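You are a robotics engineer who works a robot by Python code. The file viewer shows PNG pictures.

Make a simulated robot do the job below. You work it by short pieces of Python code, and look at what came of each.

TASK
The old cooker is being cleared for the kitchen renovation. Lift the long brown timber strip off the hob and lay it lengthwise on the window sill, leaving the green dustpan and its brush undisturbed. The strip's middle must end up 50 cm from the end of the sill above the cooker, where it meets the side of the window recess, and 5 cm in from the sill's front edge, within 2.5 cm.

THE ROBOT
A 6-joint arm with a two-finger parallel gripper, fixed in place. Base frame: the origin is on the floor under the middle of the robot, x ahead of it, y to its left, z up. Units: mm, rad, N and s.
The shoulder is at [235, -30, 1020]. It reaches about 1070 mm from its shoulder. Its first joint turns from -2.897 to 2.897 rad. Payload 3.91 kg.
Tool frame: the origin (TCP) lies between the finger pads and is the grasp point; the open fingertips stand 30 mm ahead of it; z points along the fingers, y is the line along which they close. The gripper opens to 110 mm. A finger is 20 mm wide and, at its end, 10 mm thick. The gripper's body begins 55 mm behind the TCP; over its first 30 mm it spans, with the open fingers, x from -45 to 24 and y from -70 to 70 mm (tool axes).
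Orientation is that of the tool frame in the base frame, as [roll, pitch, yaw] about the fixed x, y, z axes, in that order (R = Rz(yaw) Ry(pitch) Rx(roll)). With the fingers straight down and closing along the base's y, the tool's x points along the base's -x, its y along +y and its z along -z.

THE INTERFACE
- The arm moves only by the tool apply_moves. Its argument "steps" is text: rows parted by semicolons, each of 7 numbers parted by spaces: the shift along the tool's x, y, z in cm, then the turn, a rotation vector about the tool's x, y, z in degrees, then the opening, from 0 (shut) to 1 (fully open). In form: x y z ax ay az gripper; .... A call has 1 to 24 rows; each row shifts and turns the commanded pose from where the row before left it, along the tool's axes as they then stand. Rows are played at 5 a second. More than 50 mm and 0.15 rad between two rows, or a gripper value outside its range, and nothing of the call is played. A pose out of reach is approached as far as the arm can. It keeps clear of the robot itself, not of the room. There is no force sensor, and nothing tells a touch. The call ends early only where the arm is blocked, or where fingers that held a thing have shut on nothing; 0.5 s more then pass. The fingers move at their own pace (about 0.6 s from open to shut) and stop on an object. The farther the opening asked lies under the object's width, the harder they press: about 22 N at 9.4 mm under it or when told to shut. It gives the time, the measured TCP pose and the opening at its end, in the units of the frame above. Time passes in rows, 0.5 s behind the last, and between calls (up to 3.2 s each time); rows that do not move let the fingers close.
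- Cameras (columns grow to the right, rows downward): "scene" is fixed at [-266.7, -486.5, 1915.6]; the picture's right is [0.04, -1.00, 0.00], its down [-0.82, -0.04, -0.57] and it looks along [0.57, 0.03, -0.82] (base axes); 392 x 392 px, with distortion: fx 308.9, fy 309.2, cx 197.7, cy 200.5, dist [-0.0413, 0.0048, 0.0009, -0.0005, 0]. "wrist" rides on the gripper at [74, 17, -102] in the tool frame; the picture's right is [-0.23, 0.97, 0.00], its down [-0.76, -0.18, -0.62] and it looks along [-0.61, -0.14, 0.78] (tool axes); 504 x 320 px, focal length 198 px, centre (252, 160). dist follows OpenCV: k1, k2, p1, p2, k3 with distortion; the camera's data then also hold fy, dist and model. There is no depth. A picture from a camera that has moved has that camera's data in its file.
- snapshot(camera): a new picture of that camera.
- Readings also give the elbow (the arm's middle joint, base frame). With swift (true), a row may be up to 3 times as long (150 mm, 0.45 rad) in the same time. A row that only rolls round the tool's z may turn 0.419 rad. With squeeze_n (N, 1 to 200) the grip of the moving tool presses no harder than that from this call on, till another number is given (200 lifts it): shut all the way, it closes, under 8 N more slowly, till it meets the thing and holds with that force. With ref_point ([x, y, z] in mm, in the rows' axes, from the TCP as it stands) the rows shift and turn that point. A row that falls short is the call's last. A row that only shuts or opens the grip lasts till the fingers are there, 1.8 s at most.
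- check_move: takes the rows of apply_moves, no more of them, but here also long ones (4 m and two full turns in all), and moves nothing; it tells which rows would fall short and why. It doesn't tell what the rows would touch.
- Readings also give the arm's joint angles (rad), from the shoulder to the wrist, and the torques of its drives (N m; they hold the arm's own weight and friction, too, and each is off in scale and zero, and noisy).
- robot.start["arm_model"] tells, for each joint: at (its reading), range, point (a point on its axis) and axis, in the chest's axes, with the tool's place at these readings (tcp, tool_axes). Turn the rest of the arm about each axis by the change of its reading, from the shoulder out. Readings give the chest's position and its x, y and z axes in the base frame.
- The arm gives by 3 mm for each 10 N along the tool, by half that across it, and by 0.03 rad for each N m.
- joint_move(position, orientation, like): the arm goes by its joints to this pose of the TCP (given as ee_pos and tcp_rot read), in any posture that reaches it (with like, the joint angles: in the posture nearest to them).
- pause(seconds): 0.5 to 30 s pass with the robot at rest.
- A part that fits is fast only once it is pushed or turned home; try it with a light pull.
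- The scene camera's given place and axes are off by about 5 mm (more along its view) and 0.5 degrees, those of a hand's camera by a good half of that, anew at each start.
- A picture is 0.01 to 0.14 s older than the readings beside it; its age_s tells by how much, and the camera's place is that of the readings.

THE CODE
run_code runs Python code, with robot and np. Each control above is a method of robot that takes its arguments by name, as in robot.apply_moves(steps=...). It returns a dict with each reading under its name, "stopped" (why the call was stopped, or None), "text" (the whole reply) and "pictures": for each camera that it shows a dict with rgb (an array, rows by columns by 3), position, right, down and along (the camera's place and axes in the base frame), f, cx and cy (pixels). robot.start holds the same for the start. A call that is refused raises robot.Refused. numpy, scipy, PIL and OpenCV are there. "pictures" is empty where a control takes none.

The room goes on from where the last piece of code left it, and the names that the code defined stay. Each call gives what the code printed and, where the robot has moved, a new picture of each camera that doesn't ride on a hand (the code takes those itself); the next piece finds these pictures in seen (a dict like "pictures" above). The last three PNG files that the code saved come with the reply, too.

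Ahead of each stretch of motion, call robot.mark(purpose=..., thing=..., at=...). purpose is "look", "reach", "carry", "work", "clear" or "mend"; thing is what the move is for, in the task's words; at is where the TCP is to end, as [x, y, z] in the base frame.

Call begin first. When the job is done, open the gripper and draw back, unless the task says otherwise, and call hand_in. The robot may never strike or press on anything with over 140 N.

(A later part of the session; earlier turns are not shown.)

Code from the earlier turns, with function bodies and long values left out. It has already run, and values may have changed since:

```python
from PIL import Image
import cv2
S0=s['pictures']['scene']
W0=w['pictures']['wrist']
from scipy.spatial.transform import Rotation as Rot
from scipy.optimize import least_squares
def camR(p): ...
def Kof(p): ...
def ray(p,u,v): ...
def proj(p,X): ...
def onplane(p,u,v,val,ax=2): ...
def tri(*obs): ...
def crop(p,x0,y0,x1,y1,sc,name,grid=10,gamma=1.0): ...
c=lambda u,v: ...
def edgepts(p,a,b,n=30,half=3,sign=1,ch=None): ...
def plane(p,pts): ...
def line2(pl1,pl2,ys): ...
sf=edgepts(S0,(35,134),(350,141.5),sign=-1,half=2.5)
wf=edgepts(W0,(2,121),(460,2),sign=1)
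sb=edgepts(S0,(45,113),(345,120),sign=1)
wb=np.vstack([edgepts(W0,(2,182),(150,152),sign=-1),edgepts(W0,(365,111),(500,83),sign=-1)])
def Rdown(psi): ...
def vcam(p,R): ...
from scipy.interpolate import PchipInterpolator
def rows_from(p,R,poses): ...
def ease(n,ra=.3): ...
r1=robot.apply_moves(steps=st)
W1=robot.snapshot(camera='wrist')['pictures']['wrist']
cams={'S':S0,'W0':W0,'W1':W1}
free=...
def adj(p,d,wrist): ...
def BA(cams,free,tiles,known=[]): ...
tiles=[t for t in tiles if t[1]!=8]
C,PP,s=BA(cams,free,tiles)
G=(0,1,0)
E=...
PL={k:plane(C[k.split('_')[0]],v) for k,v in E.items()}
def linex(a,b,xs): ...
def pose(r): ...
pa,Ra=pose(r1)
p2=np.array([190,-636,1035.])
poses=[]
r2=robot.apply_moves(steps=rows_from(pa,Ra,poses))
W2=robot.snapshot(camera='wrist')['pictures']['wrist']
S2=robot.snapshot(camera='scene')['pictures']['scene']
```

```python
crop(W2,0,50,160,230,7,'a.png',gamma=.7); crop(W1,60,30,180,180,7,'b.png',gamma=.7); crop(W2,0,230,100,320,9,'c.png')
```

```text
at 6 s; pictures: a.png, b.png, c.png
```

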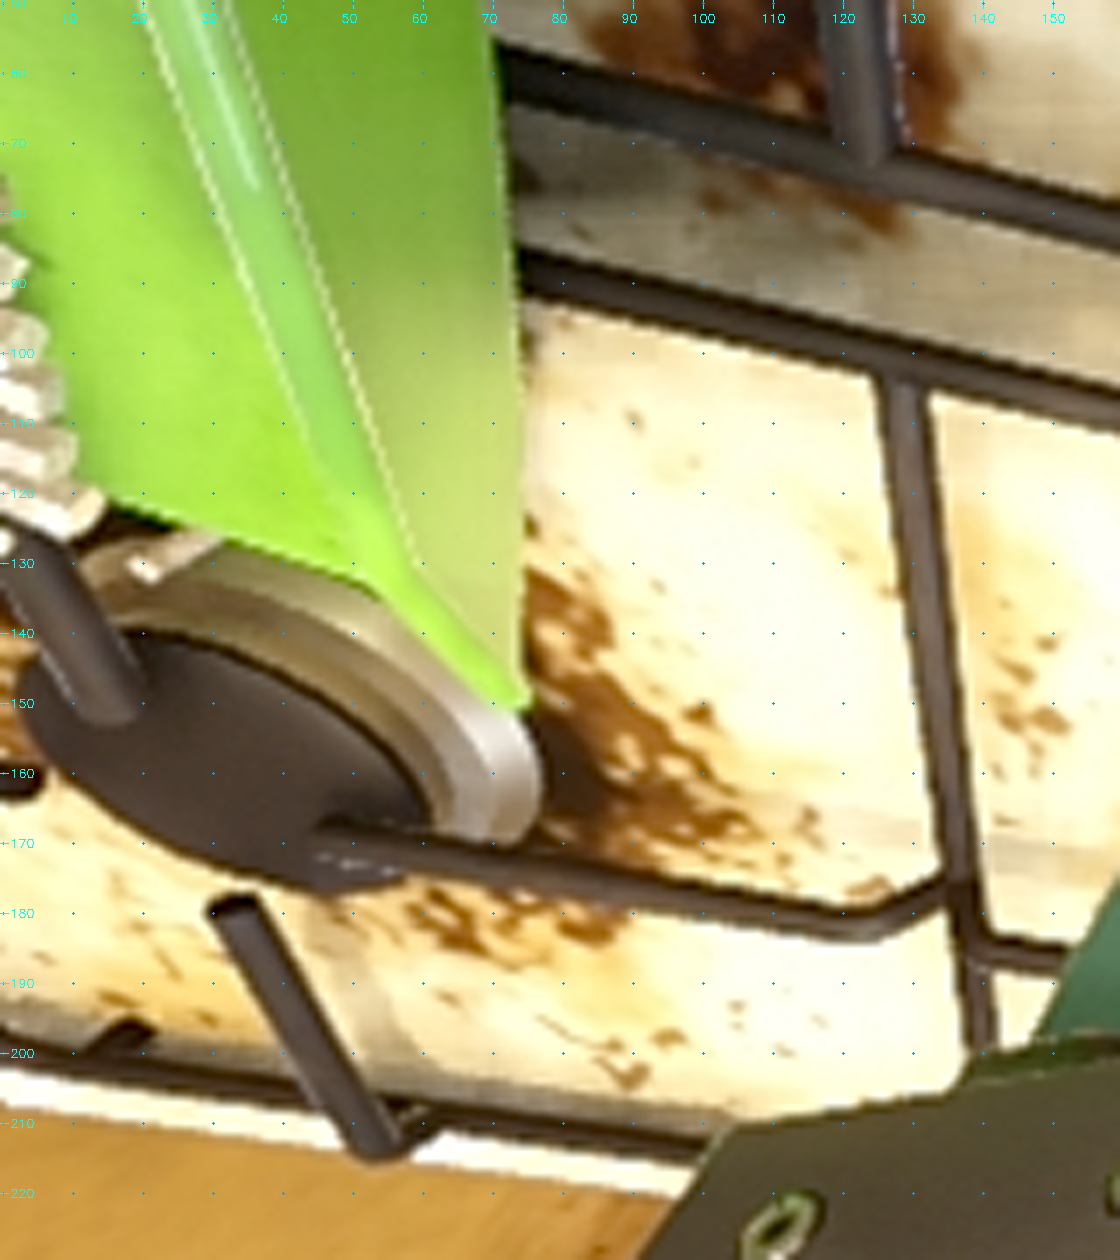

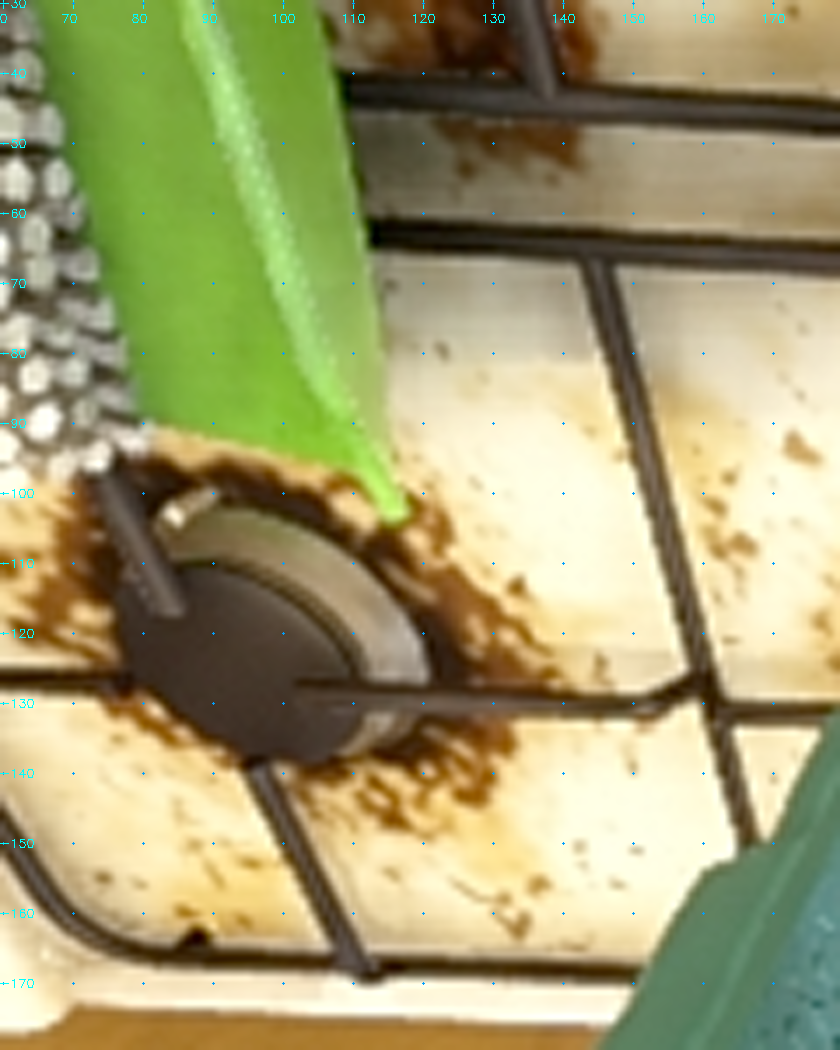

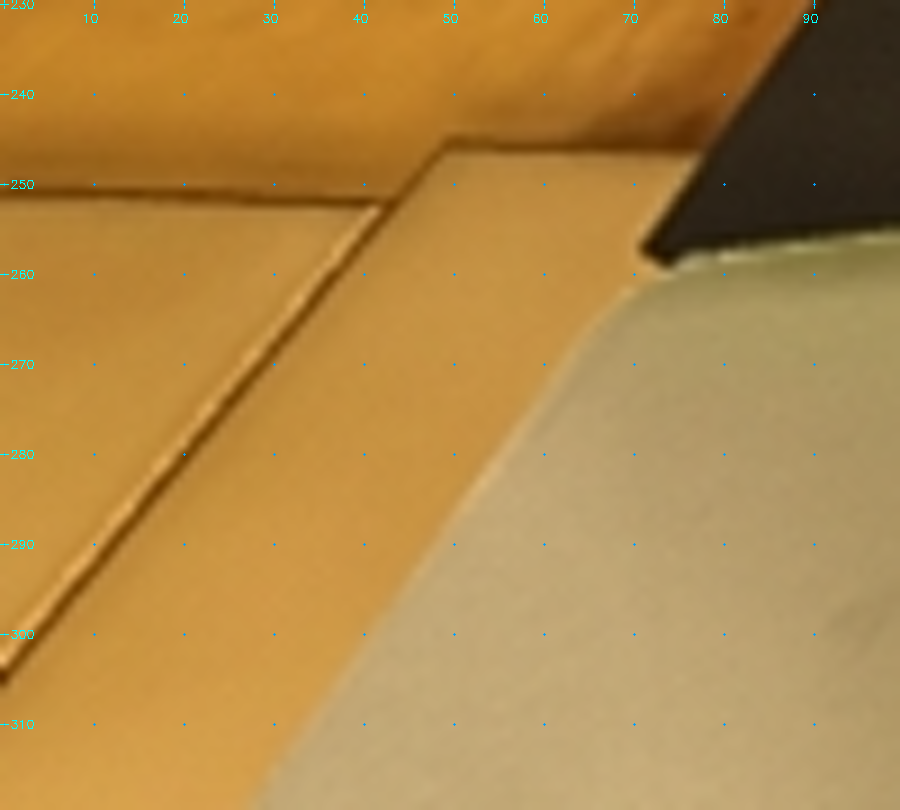

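```python
cams['W2']=W2
free['spot']['W2']=(161.5,33.5); free['T1']['W2']=(123.5,74); free['T2']['W2']=(127.8,102); free['tip']['W2']=(217.5,188); free['f2']['W2']=(17,197.3)
for k in ('T3','T4','f1'): free.pop(k,None)
for n,a,b in [('a',(172.7,31),(182,65.3)),('b',(201,62),(213.3,110.7)),('c',(253.3,58.7),(285,120.8)),('d',(174,93.5),(165,139.3)),('e',(181.3,8.2),(201,37.3)),('f',(122.7,79.5),(90,109.5)),('g',(133.3,113.2),(99.5,151.3)),('h',(264.3,24.5),(315.5,72.8)),('i',(249.3,26.8),(291.7,84.8)),('j',(290.7,21.7),(347.3,90.8)),('rod1',(96.5,139.3),(32.7,179.3)),('rod2',(103,128),(46,169.5)),('bend',(152,130.5),(123,181.7)),('ign',(84.5,103),(20.3,130.5)),('k',(133.7,162),(89.5,203.5)),('pantip',(116.5,103.5),(73.5,150))]:
    free[n]={'W1':a,'W2':b}
tiles.append(('W2',7,1,(49.3,245.7)))
import inspect
def BA(cams,free,tiles,known=[]):
    names=list(free); wn=[k for k in cams if k!='S']
    X0=np.array([tri(*[(cams[k],*uv) for k,uv in free[n].items()])[0] for n in names])
    nb=18+6*len(wn)
    x0=np.r_[np.zeros(12),597,0,150,1058,908,0,np.zeros(6*len(wn)),X0.ravel()]
    def mk(x):
        C={'S':adj(cams['S'],x[:6],0)}
        for i,k in enumerate(wn): C[k]=adj(cams[k],x[6:12]+x[18+6*i:24+6*i],1)
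        return C
    def f(x):
        C=mk(x); r=[x[:6]/[4,4,7,.007,.007,.007],x[6:12]/[2,2,3,.004,.004,.004],x[18:nb]/np.tile([1.3,1.3,1.3,.003,.003,.003],len(wn))]
        X=x[nb:].reshape(-1,3)
        for k in C:
            ii=[i for i,n in enumerate(names) if k in free[n]]
            P=[X[i] for i in ii]; uv=[free[names[i]][k] for i in ii]; w=[.4]*len(ii)
            for kk,i,b,q in tiles:
                if kk==k: y=x[13]-i*x[14]; P.append([x[12]+x[17]*(y+500),y,x[15+b]]); uv.append(q); w.append(.6)
            for kk,Q,q in known:
                if kk==k: P.append(Q);uv.append(q);w.append(.8)
            r.append(((proj(C[k],P)-uv)/np.array(w)[:,None]).ravel())
        return np.concatenate(r)
    s=least_squares(f,x0,loss='soft_l1',x_scale='jac'); x=s.x
    print('cam',x[:12],'\ntile',x[12:18],'\nshots',x[18:nb],'rms',np.sqrt(np.mean(s.fun**2)),'max',abs(s.fun).max())
    return mk(x),dict(zip(names,x[nb:].reshape(-1,3))),s
C,PP,s=BA(cams,free,tiles)
for k,v in PP.items(): print(k,v)
print('front',line2(plane(C['S'],sf),plane(C['W0'],wf),[0,-500,-1000]))
print('back',line2(plane(C['S'],sb),plane(C['W0'],wb),[0,-500,-1000]))
for z in (1090,1095): print(z,onplane(C['S'],356,141.6,z),onplane(C['S'],348,120.3,z),onplane(C['W1'],498,258.5,z))
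E['W2_L']=edgepts(W2,(267,72),(285,177),sign=-1,ch=G); E['W2_R']=edgepts(W2,(194,2),(244,150),sign=1,ch=G)
PL={k:plane(C[k.split('_')[0]],v) for k,v in E.items()}
# cross-section: sight lines in the plane across the strip
th=np.radians(18.7); ax=np.array([np.cos(th),np.sin(th),0]); nx=np.array([-np.sin(th),np.cos(th),0])
for k,(n,d) in PL.items():
    o=np.array([190,-636,0.])+ax*(280 if k.startswith('W0') else 0)
    print(k,[round((d-n@o-n[2]*z)/(n@nx),1) for z in (940,950,960,970,980)])
pb,Rb=pose(r2); print(proj(C['W2'],[pb+Rb@np.array(v) for v in [(10,-36.5,30),(-10,-36.5,30),(10,36.5,30)]]))
```

```text
cam [ 4.658 -3.152 10.512 -0.002  0.003  0.003  0.635 -0.543 -1.099  0.008
 -0.001 -0.002] 
tile [ 595.55    -4.145  152.726 1061.07   898.057   -0.002] 
shots [-0.167  1.362 -2.406  0.    -0.    -0.002  0.109 -1.107  0.5    0.001
 -0.     0.     0.322 -0.329  0.52   0.001  0.     0.   ] rms 1.7537346527522264 max 24.236728521957573
gc [ 221.323 -531.366  921.683]
T1 [ 178.148 -766.147  931.757]
T2 [ 208.453 -771.674  929.292]
spot [ 142.473 -728.192  915.894]
f2 [  397.906 -1007.692   918.258]
s1 [  328.975 -1077.083   942.159]
s2 [  283.423 -1069.518   942.199]
tip [ 320.552 -673.758  942.632]
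so1 [581.394  79.371 589.34 ]
so2 [586.512 -41.037 579.819]
tap [509.577 -77.229 568.917]
sash [ 728.793 -126.546 1139.854]
t8 [  593.104 -1223.129   917.309]
a [ 169.557 -713.073  914.069]
b [ 218.564 -682.229  911.828]
c [ 224.252 -592.82   911.679]
d [ 265.04  -747.427  912.556]
e [ 143.746 -693.569  903.8  ]
f [ 229.185 -828.579  914.032]
g [ 293.472 -842.195  912.396]
h [ 167.069 -568.606  903.271]
i [ 179.019 -594.163  913.122]
j [ 179.891 -530.352  913.809]
rod1 [ 326.641 -924.284  941.822]
rod2 [ 302.548 -891.955  945.696]
bend [ 321.455 -804.525  940.906]
ign [ 257.52  -911.847  927.663]
k [ 412.549 -902.807  911.834]
pantip [ 254.931 -827.399  961.12 ]
front [[  592.116     0.     1094.874]
 [  593.778  -500.     1093.773]
 [  595.44  -1000.     1092.672]]
back [[  715.875     0.     1090.27 ]
 [  718.035  -500.     1089.14 ]
 [  720.194 -1000.     1088.011]]
1090 [  602.484 -1053.891  1090.   ] [  722.007 -1052.621  1090.   ] [ 607.756 -147.86  1090.   ]
1095 [  597.23  -1050.452  1095.   ] [  716.023 -1049.19   1095.   ] [ 595.868 -159.304 1095.   ]
S_L [np.float64(16.1), np.float64(18.9), np.float64(21.6), np.float64(24.4), np.float64(27.1)]
S_R [np.float64(-29.2), np.float64(-25.9), np.float64(-22.7), np.float64(-19.5), np.float64(-16.3)]
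W1_L [np.float64(16.5), np.float64(17.7), np.float64(19.0), np.float64(20.2), np.float64(21.5)]
W1_R [np.float64(-28.1), np.float64(-25.6), np.float64(-23.0), np.float64(-20.4), np.float64(-17.9)]
W0_L [np.float64(8.5), np.float64(15.2), np.float64(22.0), np.float64(28.7), np.float64(35.4)]
W0_R [np.float64(-45.3), np.float64(-37.4), np.float64(-29.5), np.float64(-21.6), np.float64(-13.8)]
W2_L [np.float64(18.1), np.float64(17.9), np.float64(17.8), np.float64(17.7), np.float64(17.5)]
W2_R [np.float64(-27.1), np.float64(-25.0), np.float64(-22.8), np.float64(-20.7), np.float64(-18.5)]
[[200.393 131.44 ]
 [209.641 152.138]
 [296.81  111.257]]
at 6 s; pictures: none, as the robot has not moved
```

```python
for n,P in PP.items():
    e={k:(proj(C[k],P)[0]-uv).round(1).tolist() for k,uv in free[n].items()}
    if max(abs(np.array(list(e.values()))).ravel())>.7: print(n,e)
q=robot.snapshot(camera='wrist'); print(q['text']); print({k:v for k,v in q['pictures']['wrist'].items() if k!='rgb'})
for Wk,r,g in ((W0,robot.start,109.8),(W1,r1,89.7),(W2,r2,73)):
    p_,R_=pose(r); print(R_.T@(Wk['position']-p_),(R_.T@camR(Wk)).T.round(4).tolist())
    print(proj(Wk,[p_+R_@np.array(v) for v in [(10,-g/2,30),(-10,-g/2,30),(10,g/2,30),(-10,g/2,30)]]).round(1).tolist())
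crop(W0,150,85,360,185,7,'a.png',gamma=.7); crop(W2,150,85,360,185,7,'b.png',gamma=.6)
```

```text
h {'W1': [0.4, -9.7], 'W2': [-0.4, 0.3]}
taken
{'position': array([ 113.1, -647. , 1138. ]), 'right': array([-0.09 ,  0.996,  0.005]), 'down': array([0.777, 0.068, 0.626]), 'along': array([ 0.623,  0.06 , -0.78 ]), 'f': 198.5, 'cx': 252.0, 'cy': 160.0, 'age_s': 0.026}
[  72.527   16.846 -101.673] [[-0.2265, 0.974, 0.0021], [-0.7618, -0.1758, -0.6235], [-0.6069, -0.1428, 0.7818]]
[[179.2, 131.3], [190.1, 152.0], [327.5, 99.7], [327.3, 125.1]]
[  74.338   14.796 -103.935] [[-0.2282, 0.9736, 0.0001], [-0.7616, -0.1784, -0.623], [-0.6066, -0.1423, 0.7822]]
[[195.5, 129.0], [205.1, 149.6], [314.5, 103.4], [315.5, 127.8]]
[  75.074   17.648 -102.163] [[-0.2263, 0.9741, -0.0004], [-0.7607, -0.177, -0.6245], [-0.6084, -0.141, 0.781]]
[[201.8, 129.1], [211.1, 149.9], [298.8, 108.5], [301.0, 132.4]]
at 6 s; pictures: a.png, b.png
```

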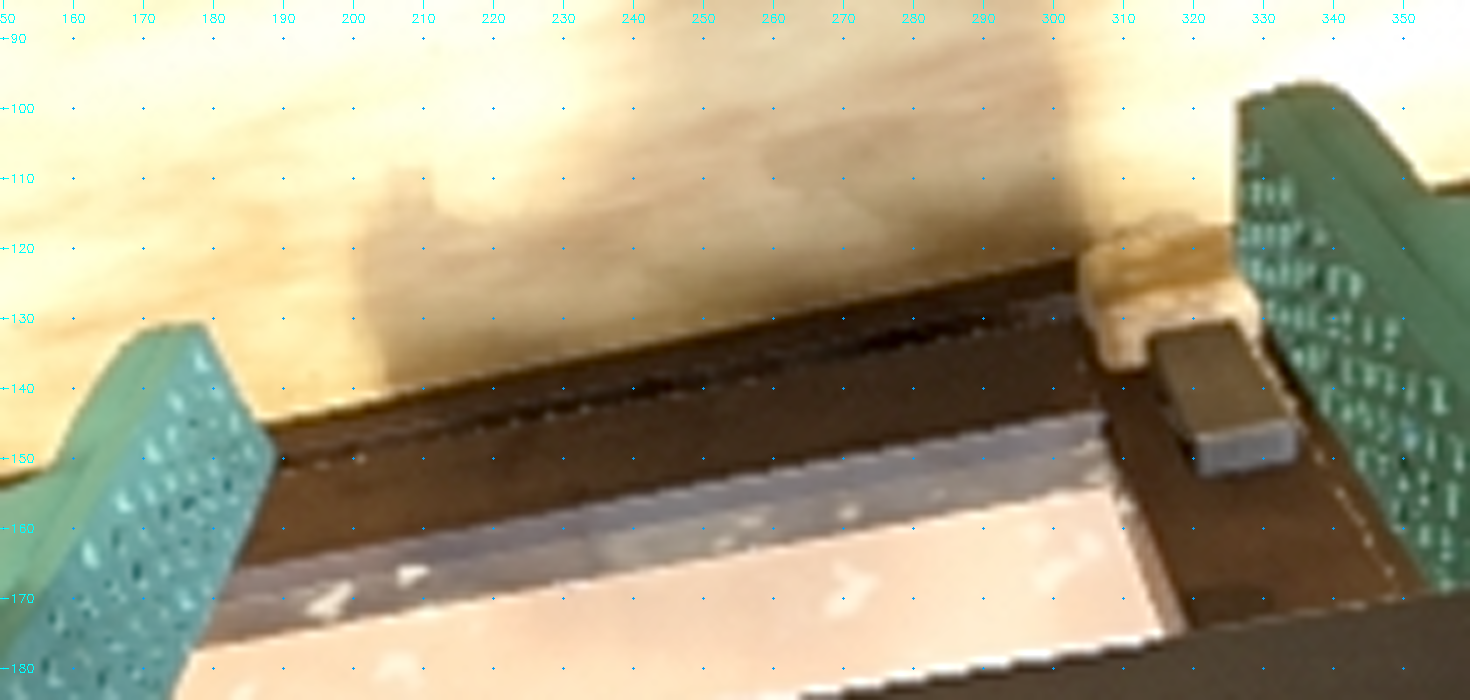

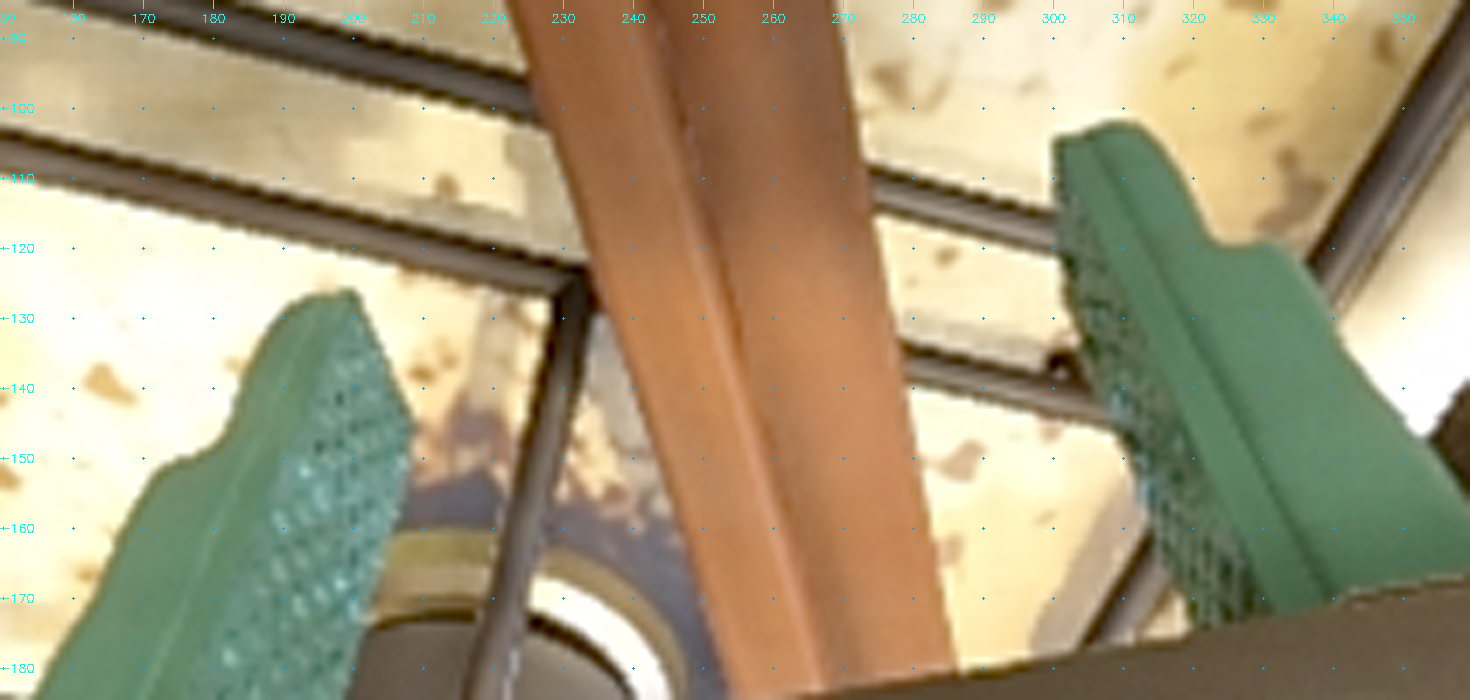

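```python
free.pop('h'); free.pop('e')
C,PP,s=BA(cams,free,tiles)
print({k:PP[k].round(1).tolist() for k in ('tip','rod1','rod2','bend','T1','T2','gc','a','b')})
zb=946
P=np.array([onplane(C['S'],*q,z) for q,z in [((211.3,181),zb+9),((220.3,176.5),zb+20),((295,352),zb+18),((282.3,357.5),zb)]]); print(P,P.mean(0),(P-[190,-636,0])@ax)
PL={k:plane(C[k.split('_')[0]],v) for k,v in E.items()}
for k,(n,d) in PL.items():
    o=np.array([190,-636,0.])+ax*(280 if k.startswith('W0') else 0)
    dd=np.cross(n,[0,0,1]); print(k,[float(round((d-n@o-n[2]*z)/(n@nx),1)) for z in (940,950,960,970,980)],np.degrees(np.arctan(dd[1]/dd[0])))
print('rod foot',onplane(C['W2'],231,125,930))
print('front',line2(plane(C['S'],sf),plane(C['W0'],wf),[0,-500,-1000]))
print('back',line2(plane(C['S'],sb),plane(C['W0'],wb),[0,-500,-1000]))
for z in (1090,1095): print(z,onplane(C['S'],356,141.6,z),onplane(C['S'],348,120.3,z),onplane(C['W1'],498,258.5,z))
```

```text
cam [ 4.736 -2.935 10.443 -0.002  0.003  0.003  0.699 -0.525 -1.12   0.008
 -0.    -0.002] 
tile [ 595.809   -4.01   152.762 1060.834  897.775   -0.002] 
shots [-0.147  1.419 -2.177 -0.    -0.    -0.002  0.127 -1.217  0.666  0.001
 -0.001  0.001  0.306 -0.292  0.337  0.001  0.     0.   ] rms 0.4923465986982366 max 2.367650207108246
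{'tip': [320.5, -673.7, 942.7], 'rod1': [326.6, -924.1, 941.9], 'rod2': [302.5, -891.8, 945.8], 'bend': [321.4, -804.4, 940.9], 'T1': [178.2, -766.3, 931.4], 'T2': [208.5, -771.8, 929.0], 'gc': [221.4, -531.3, 921.4], 'a': [169.6, -713.2, 913.4], 'b': [218.6, -682.2, 911.5]}
[[ 496.733 -513.99   955.   ]
 [ 511.942 -548.697  966.   ]
 [-109.34  -758.394  964.   ]
 [-122.014 -725.482  946.   ]] [ 194.33  -636.641  957.75 ] [ 329.658  332.937 -322.779 -324.232]
S_L [16.2, 18.9, 21.7, 24.4, 27.2] 18.922325426289877
S_R [-29.1, -25.9, -22.7, -19.5, -16.3] 18.97311646428639
W1_L [16.5, 17.8, 19.0, 20.3, 21.5] 18.776663550335595
W1_R [-28.1, -25.5, -23.0, -20.4, -17.8] 18.80153477681245
W0_L [8.6, 15.3, 22.1, 28.8, 35.5] 19.159898220754886
W0_R [-45.2, -37.3, -29.4, -21.5, -13.6] 19.041582767671198
W2_L [18.2, 18.1, 18.0, 17.8, 17.7] 18.74861450249321
W2_R [-27.0, -24.9, -22.7, -20.5, -18.4] 18.888724791698507
rod foot [ 226.075 -659.024  930.   ]
front [[  592.334     0.     1094.663]
 [  594.039  -500.     1093.508]
 [  595.744 -1000.     1092.353]]
back [[  716.118     0.     1090.097]
 [  718.319  -500.     1088.917]
 [  720.519 -1000.     1087.737]]
1090 [  602.455 -1053.9    1090.   ] [  722.005 -1052.638  1090.   ] [ 607.498 -148.241 1090.   ]
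1095 [  597.199 -1050.462  1095.   ] [  716.019 -1049.207  1095.   ] [ 595.606 -159.683 1095.   ]
at 6 s; pictures: none, as the robot has not moved
```

```python
pc=np.array([189.7,-638.7,1036.2]); pgr=np.array([194,-636.8,977.5]); poses=[]
for s_ in (.2,.55,.85,1):
    h=min(1,s_*1.5); p=pc+h*(pgr-pc); p[2]=pc[2]+s_*(pgr[2]-pc[2]); poses.append((p,Rdown(198.6+.2*h),.67-.1*s_))
r3=robot.apply_moves(steps=rows_from(pc,Rdown(198.6),poses)); print(r3['text'])
W3=robot.snapshot(camera='wrist')['pictures']['wrist']
print({k:v for k,v in W3.items() if k!='rgb'})
crop(W3,100,0,380,200,5,'a.png',gamma=.7)
```

```text
time: 7.1
ee_pos: [195.9, -635.2, 977.5]
tcp_rot: [3.138, 0.002, -2.816]
finger_gap: 64.4
joint angles: [1.637, 0.459, 0.0, 1.698, 0.003, 0.988, -1.963]
joint torques: [0.55, -25.53, -0.27, -10.62, 0.08, -0.09, -0.03]
elbow: [219.3, -256.3, 1387.4]
joints allow a turn about the tool's z of: [4.887, -1.047]
chest position: [236.0, -0.7, 1020.4]
chest axes: [[1.0, 0.0, -0.0001], [0.0, 1.0, 0.0001], [0.0001, -0.0001, 1.0]]
{'position': array([ 119.1, -645.4, 1080.5]), 'right': array([-0.097,  0.995,  0.006]), 'down': array([0.777, 0.072, 0.625]), 'along': array([ 0.622,  0.065, -0.78 ]), 'f': 198.5, 'cx': 252.0, 'cy': 160.0, 'age_s': 0.032}
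at 7 s; pictures: scene, a.png
```

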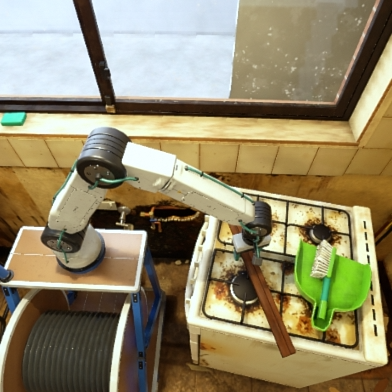

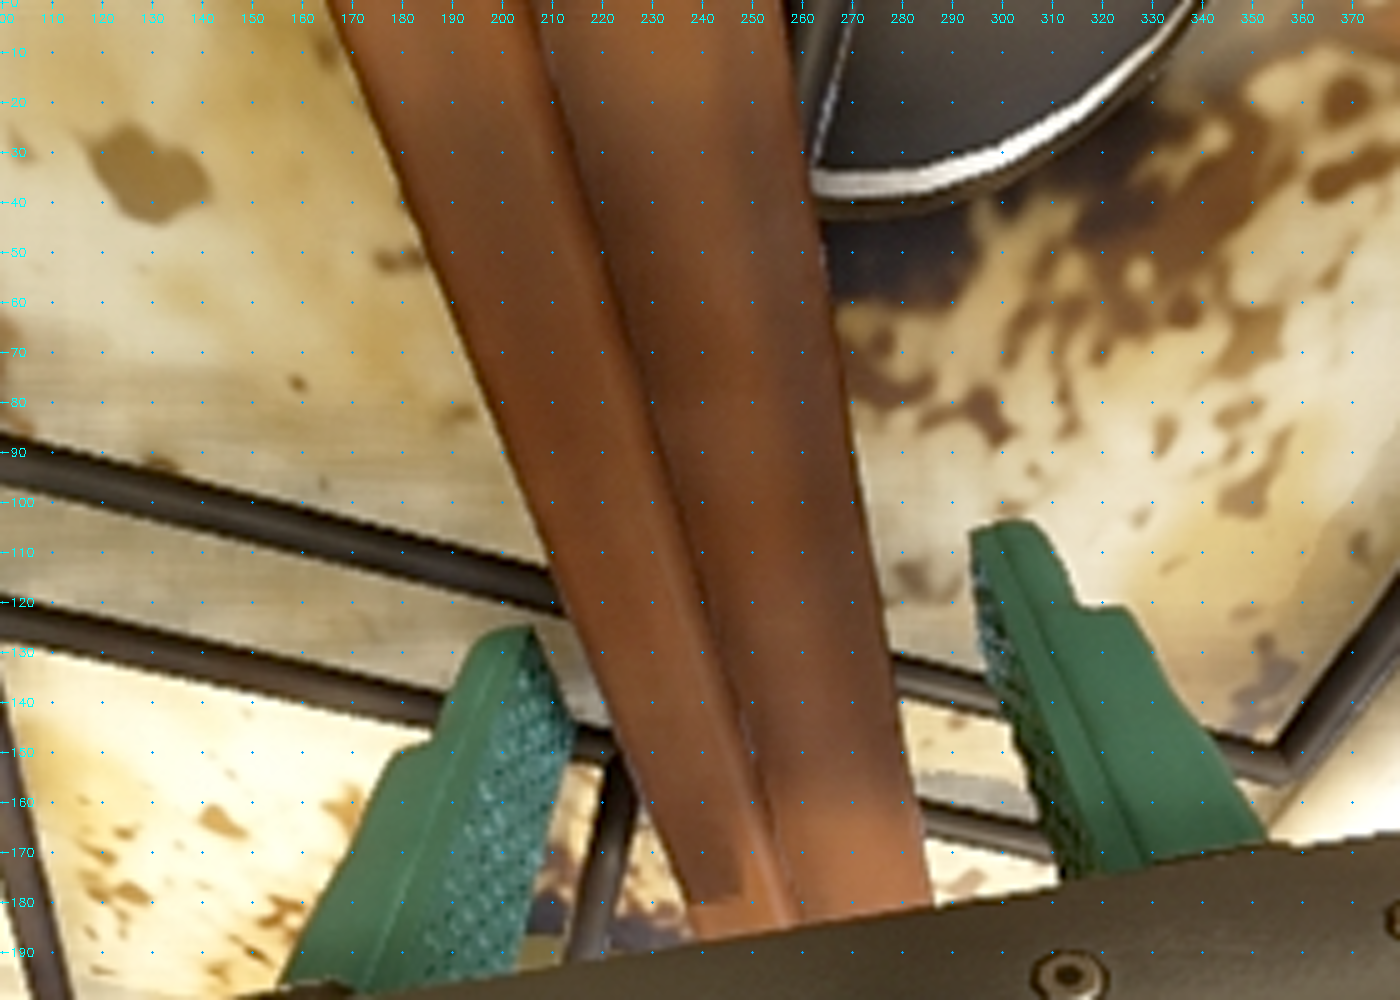

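```python
C['W3']=adj(W3,s.x[6:12],1)
E['W3_L']=edgepts(W3,(271,92),(285,176),sign=-1,ch=G); E['W3_R']=edgepts(W3,(170,15),(207,107),sign=1,ch=G)
for k in ('W3_L','W3_R'):
    n,d=plane(C['W3'],E[k]); o=np.array([190,-636,0.]); print(k,[float(round((d-n@o-n[2]*z)/(n@nx),1)) for z in (940,950,960,970,980)])
r4=robot.apply_moves(steps='0 0 0 0 0 0 0'); print(r4['text'])
W4=robot.snapshot(camera='wrist')['pictures']['wrist']; S4=robot.snapshot(camera='scene')['pictures']['scene']
crop(W4,100,0,380,200,5,'a.png',gamma=.7)
```

```text
W3_L [17.7, 17.5, 17.3, 17.1, 16.9]
W3_R [-30.6, -27.4, -24.1, -20.9, -17.6]
time: 8.0
ee_pos: [196.2, -635.6, 977.7]
tcp_rot: [-3.137, 0.003, -2.819]
finger_gap: 39.9
joint angles: [1.637, 0.457, 0.0, 1.702, 0.005, 0.981, -1.963]
joint torques: [0.09, -25.47, -0.02, -9.78, -0.3, 0.37, 0.11]
elbow: [218.6, -256.1, 1389.4]
joints allow a turn about the tool's z of: [4.887, -1.047]
chest position: [236.0, -0.8, 1020.4]
chest axes: [[1.0, 0.0, -0.0001], [0.0, 1.0, 0.0002], [0.0001, -0.0002, 1.0]]
at 8 s; pictures: scene, a.png
```

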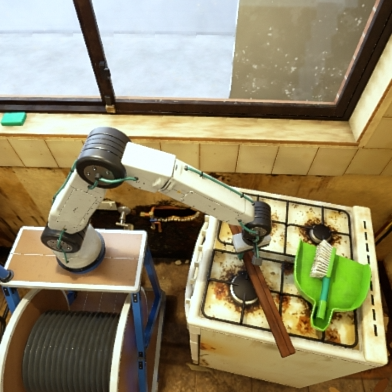

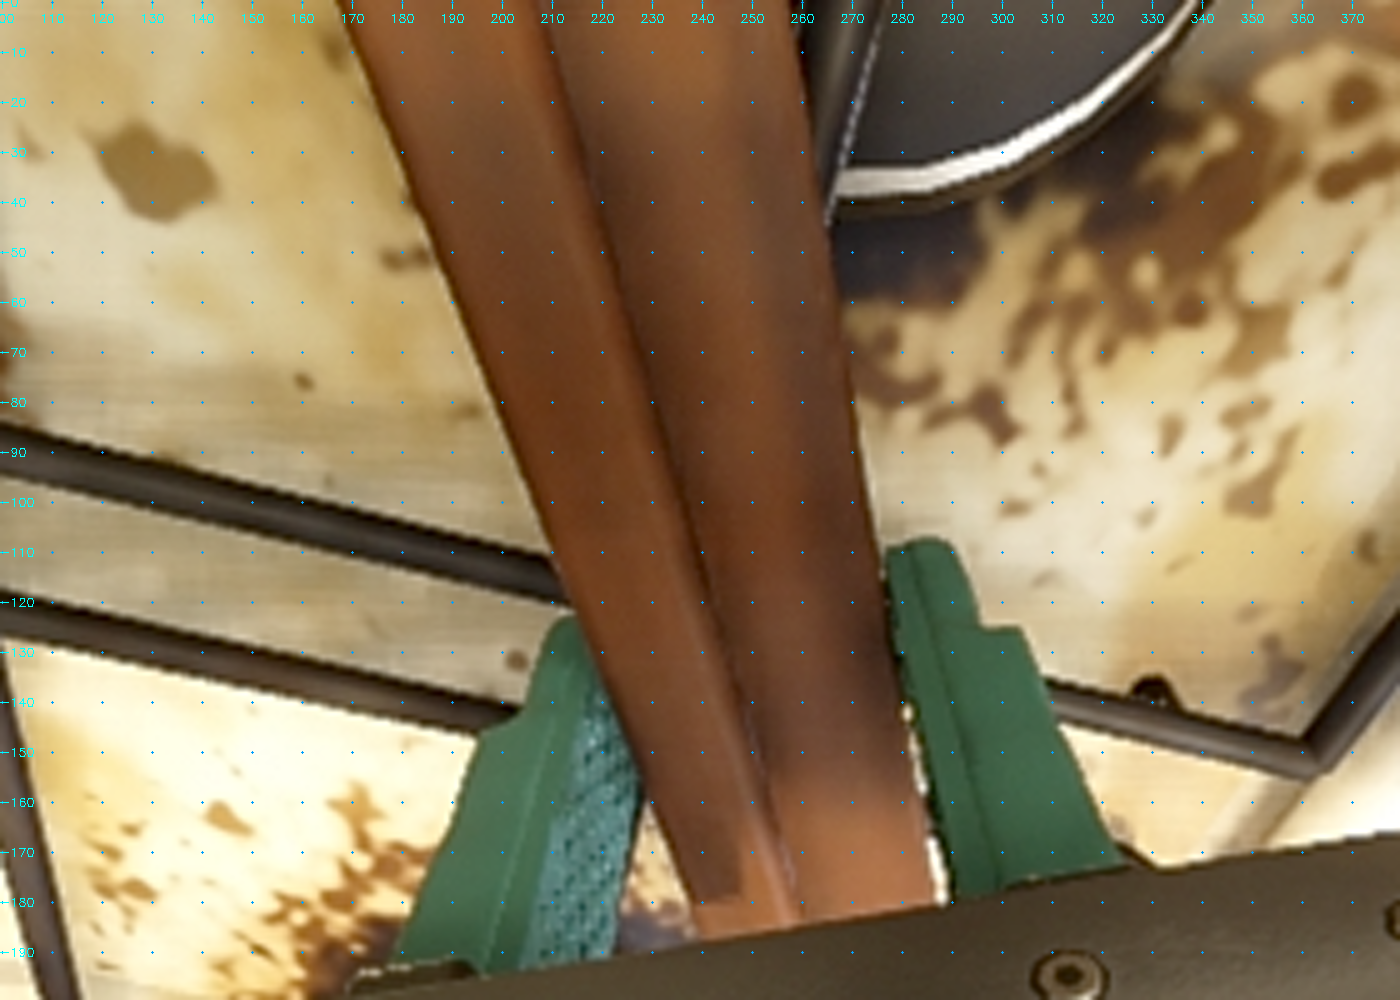

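```python
def ana(A,B,box,sc,name):
    x0,y0,x1,y1=box; a=A['rgb'][y0:y1,x0:x1].mean(2); b=B['rgb'][y0:y1,x0:x1].mean(2)
    im=np.dstack([a,b,b]).astype(np.uint8); Image.fromarray(cv2.resize(im,None,fx=sc,fy=sc,interpolation=cv2.INTER_CUBIC)).save(name)
ana(W3,W4,(0,0,504,240),3,'a.png'); ana(S0,S4,(185,170,392,370),5,'b.png')
```

```text
at 8 s; pictures: a.png, b.png
```

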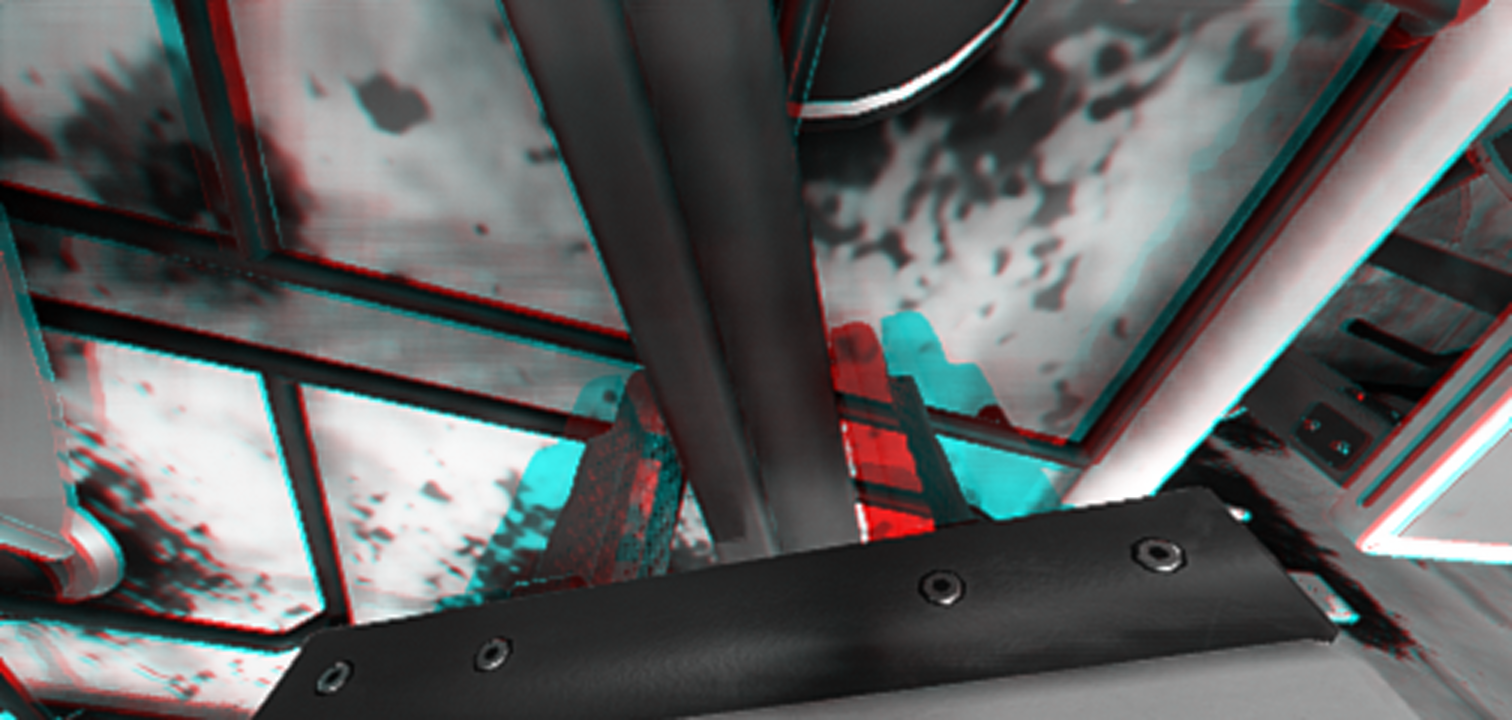

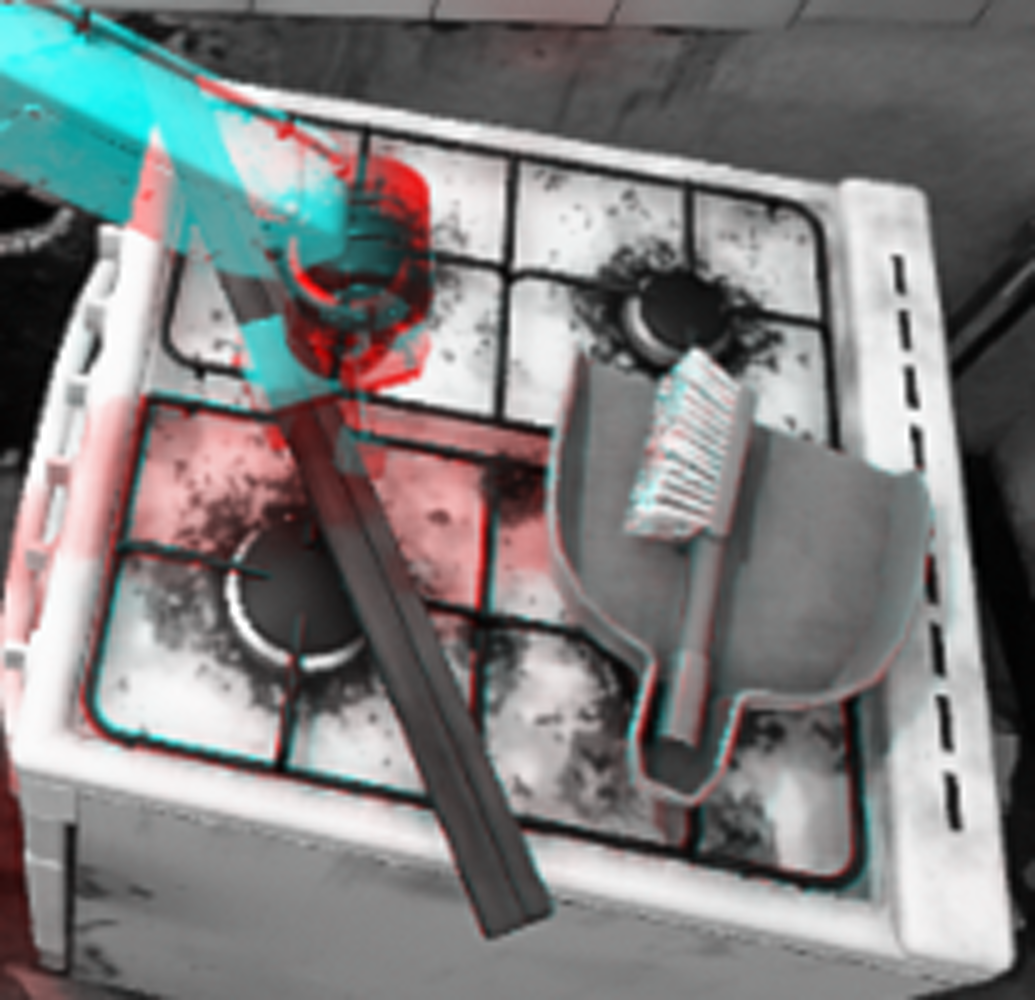

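```python
robot.mark(purpose='carry',thing='long brown timber strip',at=[645,-551,1124])
r5=robot.apply_moves(steps='; '.join(f'0 0 {-d} 0 0 0 0' for d in (.5,1.4,2.4,2.4,1.3))); print(r5['text'])
W5=robot.snapshot(camera='wrist')['pictures']['wrist']; S5=robot.snapshot(camera='scene')['pictures']['scene']
print({k:v for k,v in W5.items() if k!='rgb'})
crop(W5,100,0,380,200,5,'a.png',gamma=.7); crop(S5,185,150,392,392,5,'b.png',grid=20)
```

```text
time: 9.5
ee_pos: [194.3, -639.4, 1056.4]
tcp_rot: [-3.141, 0.0, -2.817]
finger_gap: 39.9
joint angles: [1.637, 0.389, 0.0, 1.607, 0.002, 1.145, -1.963]
joint torques: [-0.06, -25.46, 0.11, -12.34, 0.03, -0.05, 0.03]
elbow: [221.0, -230.5, 1401.5]
joints allow a turn about the tool's z of: [4.887, -1.047]
chest position: [236.0, -0.8, 1020.4]
chest axes: [[1.0, 0.0, -0.0001], [0.0, 1.0, 0.0002], [0.0001, -0.0002, 1.0]]
{'position': array([ 118.8, -647.5, 1158.7]), 'right': array([-0.098,  0.995,  0.001]), 'down': array([0.777, 0.076, 0.625]), 'along': array([ 0.622,  0.061, -0.781]), 'f': 198.5, 'cx': 252.0, 'cy': 160.0, 'age_s': 0.022}
at 9 s; pictures: scene, a.png, b.png
```

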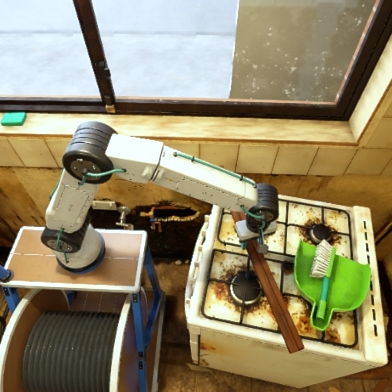

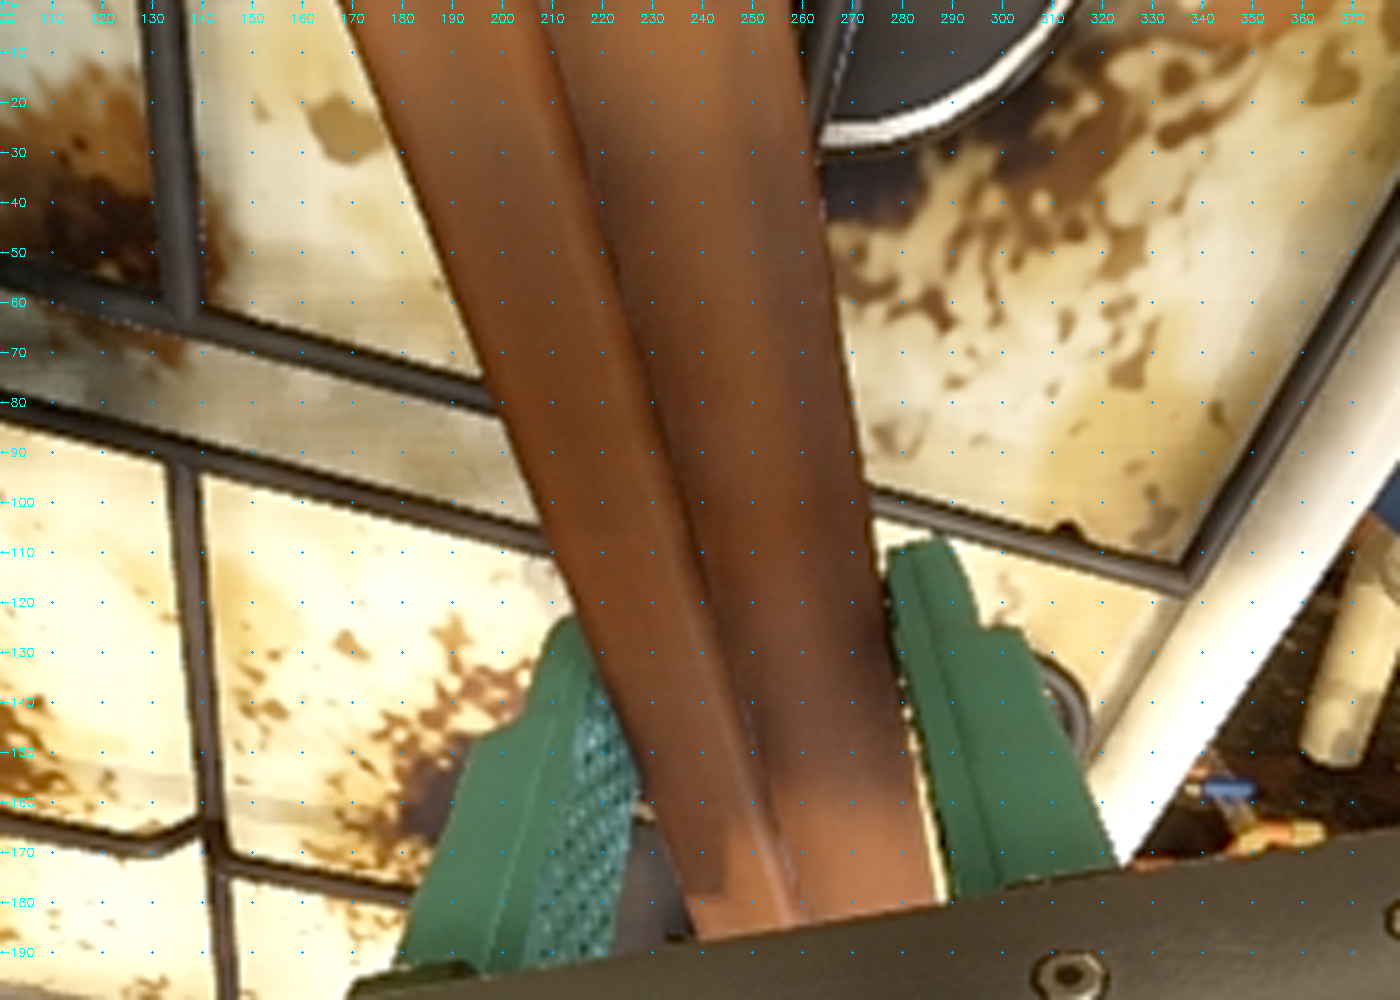

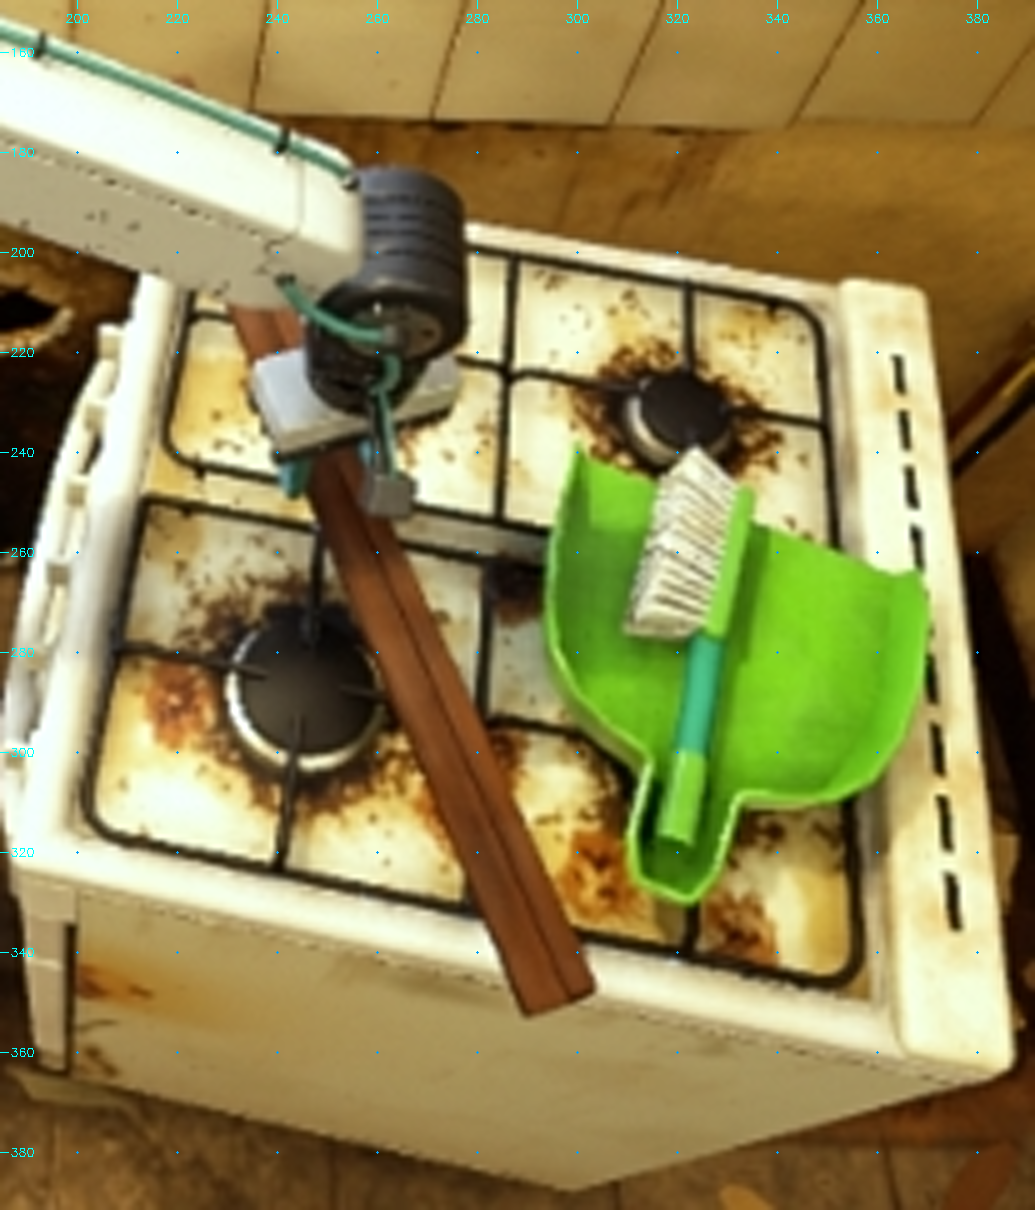

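```python
pc=np.array([194.5,-637,1057.3]); p6=np.array([634,-551,1170.]); poses=[]
zf=PchipInterpolator([0,.1,.25,.45,.75,1],[1057.3,1104,1158,1188,1188,1170])
hf=PchipInterpolator([0,.1,.25,.45,.75,1],[0,.025,.13,.35,.71,1])
yf=PchipInterpolator([0,.1,.25,.45,.75,.93,1],[0,.02,.16,.45,.85,.99,1])
for s_ in ease(20,.25):
    p=pc+hf(s_)*(p6-pc); p[2]=zf(s_); psi=198.8+71.2*yf(s_); poses.append((p,Rdown(psi),0))
    a=-Rdown(psi)[:,0]; print(p.round(),round(float(psi),1),(p+328*a)[:2].round(),(p-328*a)[:2].round())
st=rows_from(pc,Rdown(198.8),poses); print(robot.check_move(steps=st)['text'])
print('brush top',tri((C['S'],312,270),(C['W1'],40,10)))
```

```text
[ 195. -637. 1061.] 198.8 [ 505. -531.] [-116. -743.]
[ 196. -637. 1071.] 198.9 [ 506. -530.] [-114. -743.]
[ 200. -636. 1087.] 199.4 [ 509. -527.] [-110. -745.]
[ 207. -635. 1107.] 200.4 [ 514. -520.] [-101. -749.]
[ 222. -632. 1131.] 203.5 [ 523. -501.] [ -79. -763.]
[ 245. -627. 1154.] 208.8 [ 533. -469.] [ -42. -785.]
[ 272. -622. 1169.] 214.7 [ 542. -435.] [   3. -809.]
[ 305. -615. 1181.] 221.9 [ 549. -396.] [  61. -834.]
[ 340. -609. 1188.] 229.1 [ 554. -360.] [ 125. -857.]
[ 374. -602. 1188.] 235.9 [ 558. -330.] [ 190. -874.]
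[ 409. -595. 1188.] 242.8 [ 559. -303.] [ 259. -887.]
[ 445. -588. 1188.] 249.5 [ 560. -281.] [ 330. -895.]
[ 480. -581. 1188.] 255.5 [ 562. -263.] [ 398. -899.]
[ 515. -574. 1188.] 260.5 [ 569. -251.] [ 461. -898.]
[ 549. -568. 1185.] 265.1 [ 578. -241.] [ 521. -894.]
[ 580. -562. 1181.] 268.3 [ 590. -234.] [ 570. -889.]
[ 604. -557. 1176.] 269.4 [ 607. -229.] [ 601. -885.]
[ 621. -554. 1173.] 269.9 [ 621. -226.] [ 620. -882.]
[ 631. -552. 1171.] 270.0 [ 631. -224.] [ 631. -880.]
[ 634. -551. 1170.] 270.0 [ 634. -223.] [ 634. -879.]
every row is in reach
brush top (array([ 127.046, -836.803,  987.445]), [0.3, 0.3])
at 9 s; pictures: scene
```

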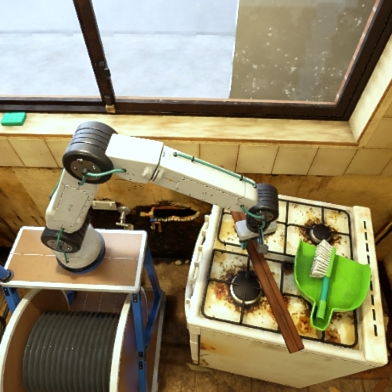

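```python
r6=robot.apply_moves(steps=st); print(r6['text'])
W6=robot.snapshot(camera='wrist')['pictures']['wrist']; S6=robot.snapshot(camera='scene')['pictures']['scene']
print({k:v for k,v in W6.items() if k!='rgb'})
crop(W6,0,0,504,320,3,'a.png',grid=20); crop(S6,110,20,392,180,5,'b.png',grid=20)
```

```text
time: 13.8
ee_pos: [635.8, -551.8, 1171.7]
tcp_rot: [3.139, -0.004, -1.574]
finger_gap: 39.9
joint angles: [0.915, 0.454, 0.0, 1.239, -0.003, 1.449, -2.482]
joint torques: [0.22, -27.92, -0.13, -13.71, -0.06, 0.13, 0.05]
elbow: [372.3, -211.1, 1385.9]
joints allow a turn about the tool's z of: [5.411, -0.524]
chest position: [236.1, -0.8, 1020.4]
chest axes: [[1.0, 0.0, -0.0002], [0.0, 1.0, 0.0002], [0.0002, -0.0002, 1.0]]
{'position': array([ 616.6, -625.5, 1275.9]), 'right': array([-0.974,  0.229,  0.001]), 'down': array([0.18 , 0.763, 0.621]), 'along': array([ 0.141,  0.605, -0.784]), 'f': 198.5, 'cx': 252.0, 'cy': 160.0, 'age_s': 0.037}
at 14 s; pictures: scene, a.png, b.png
```

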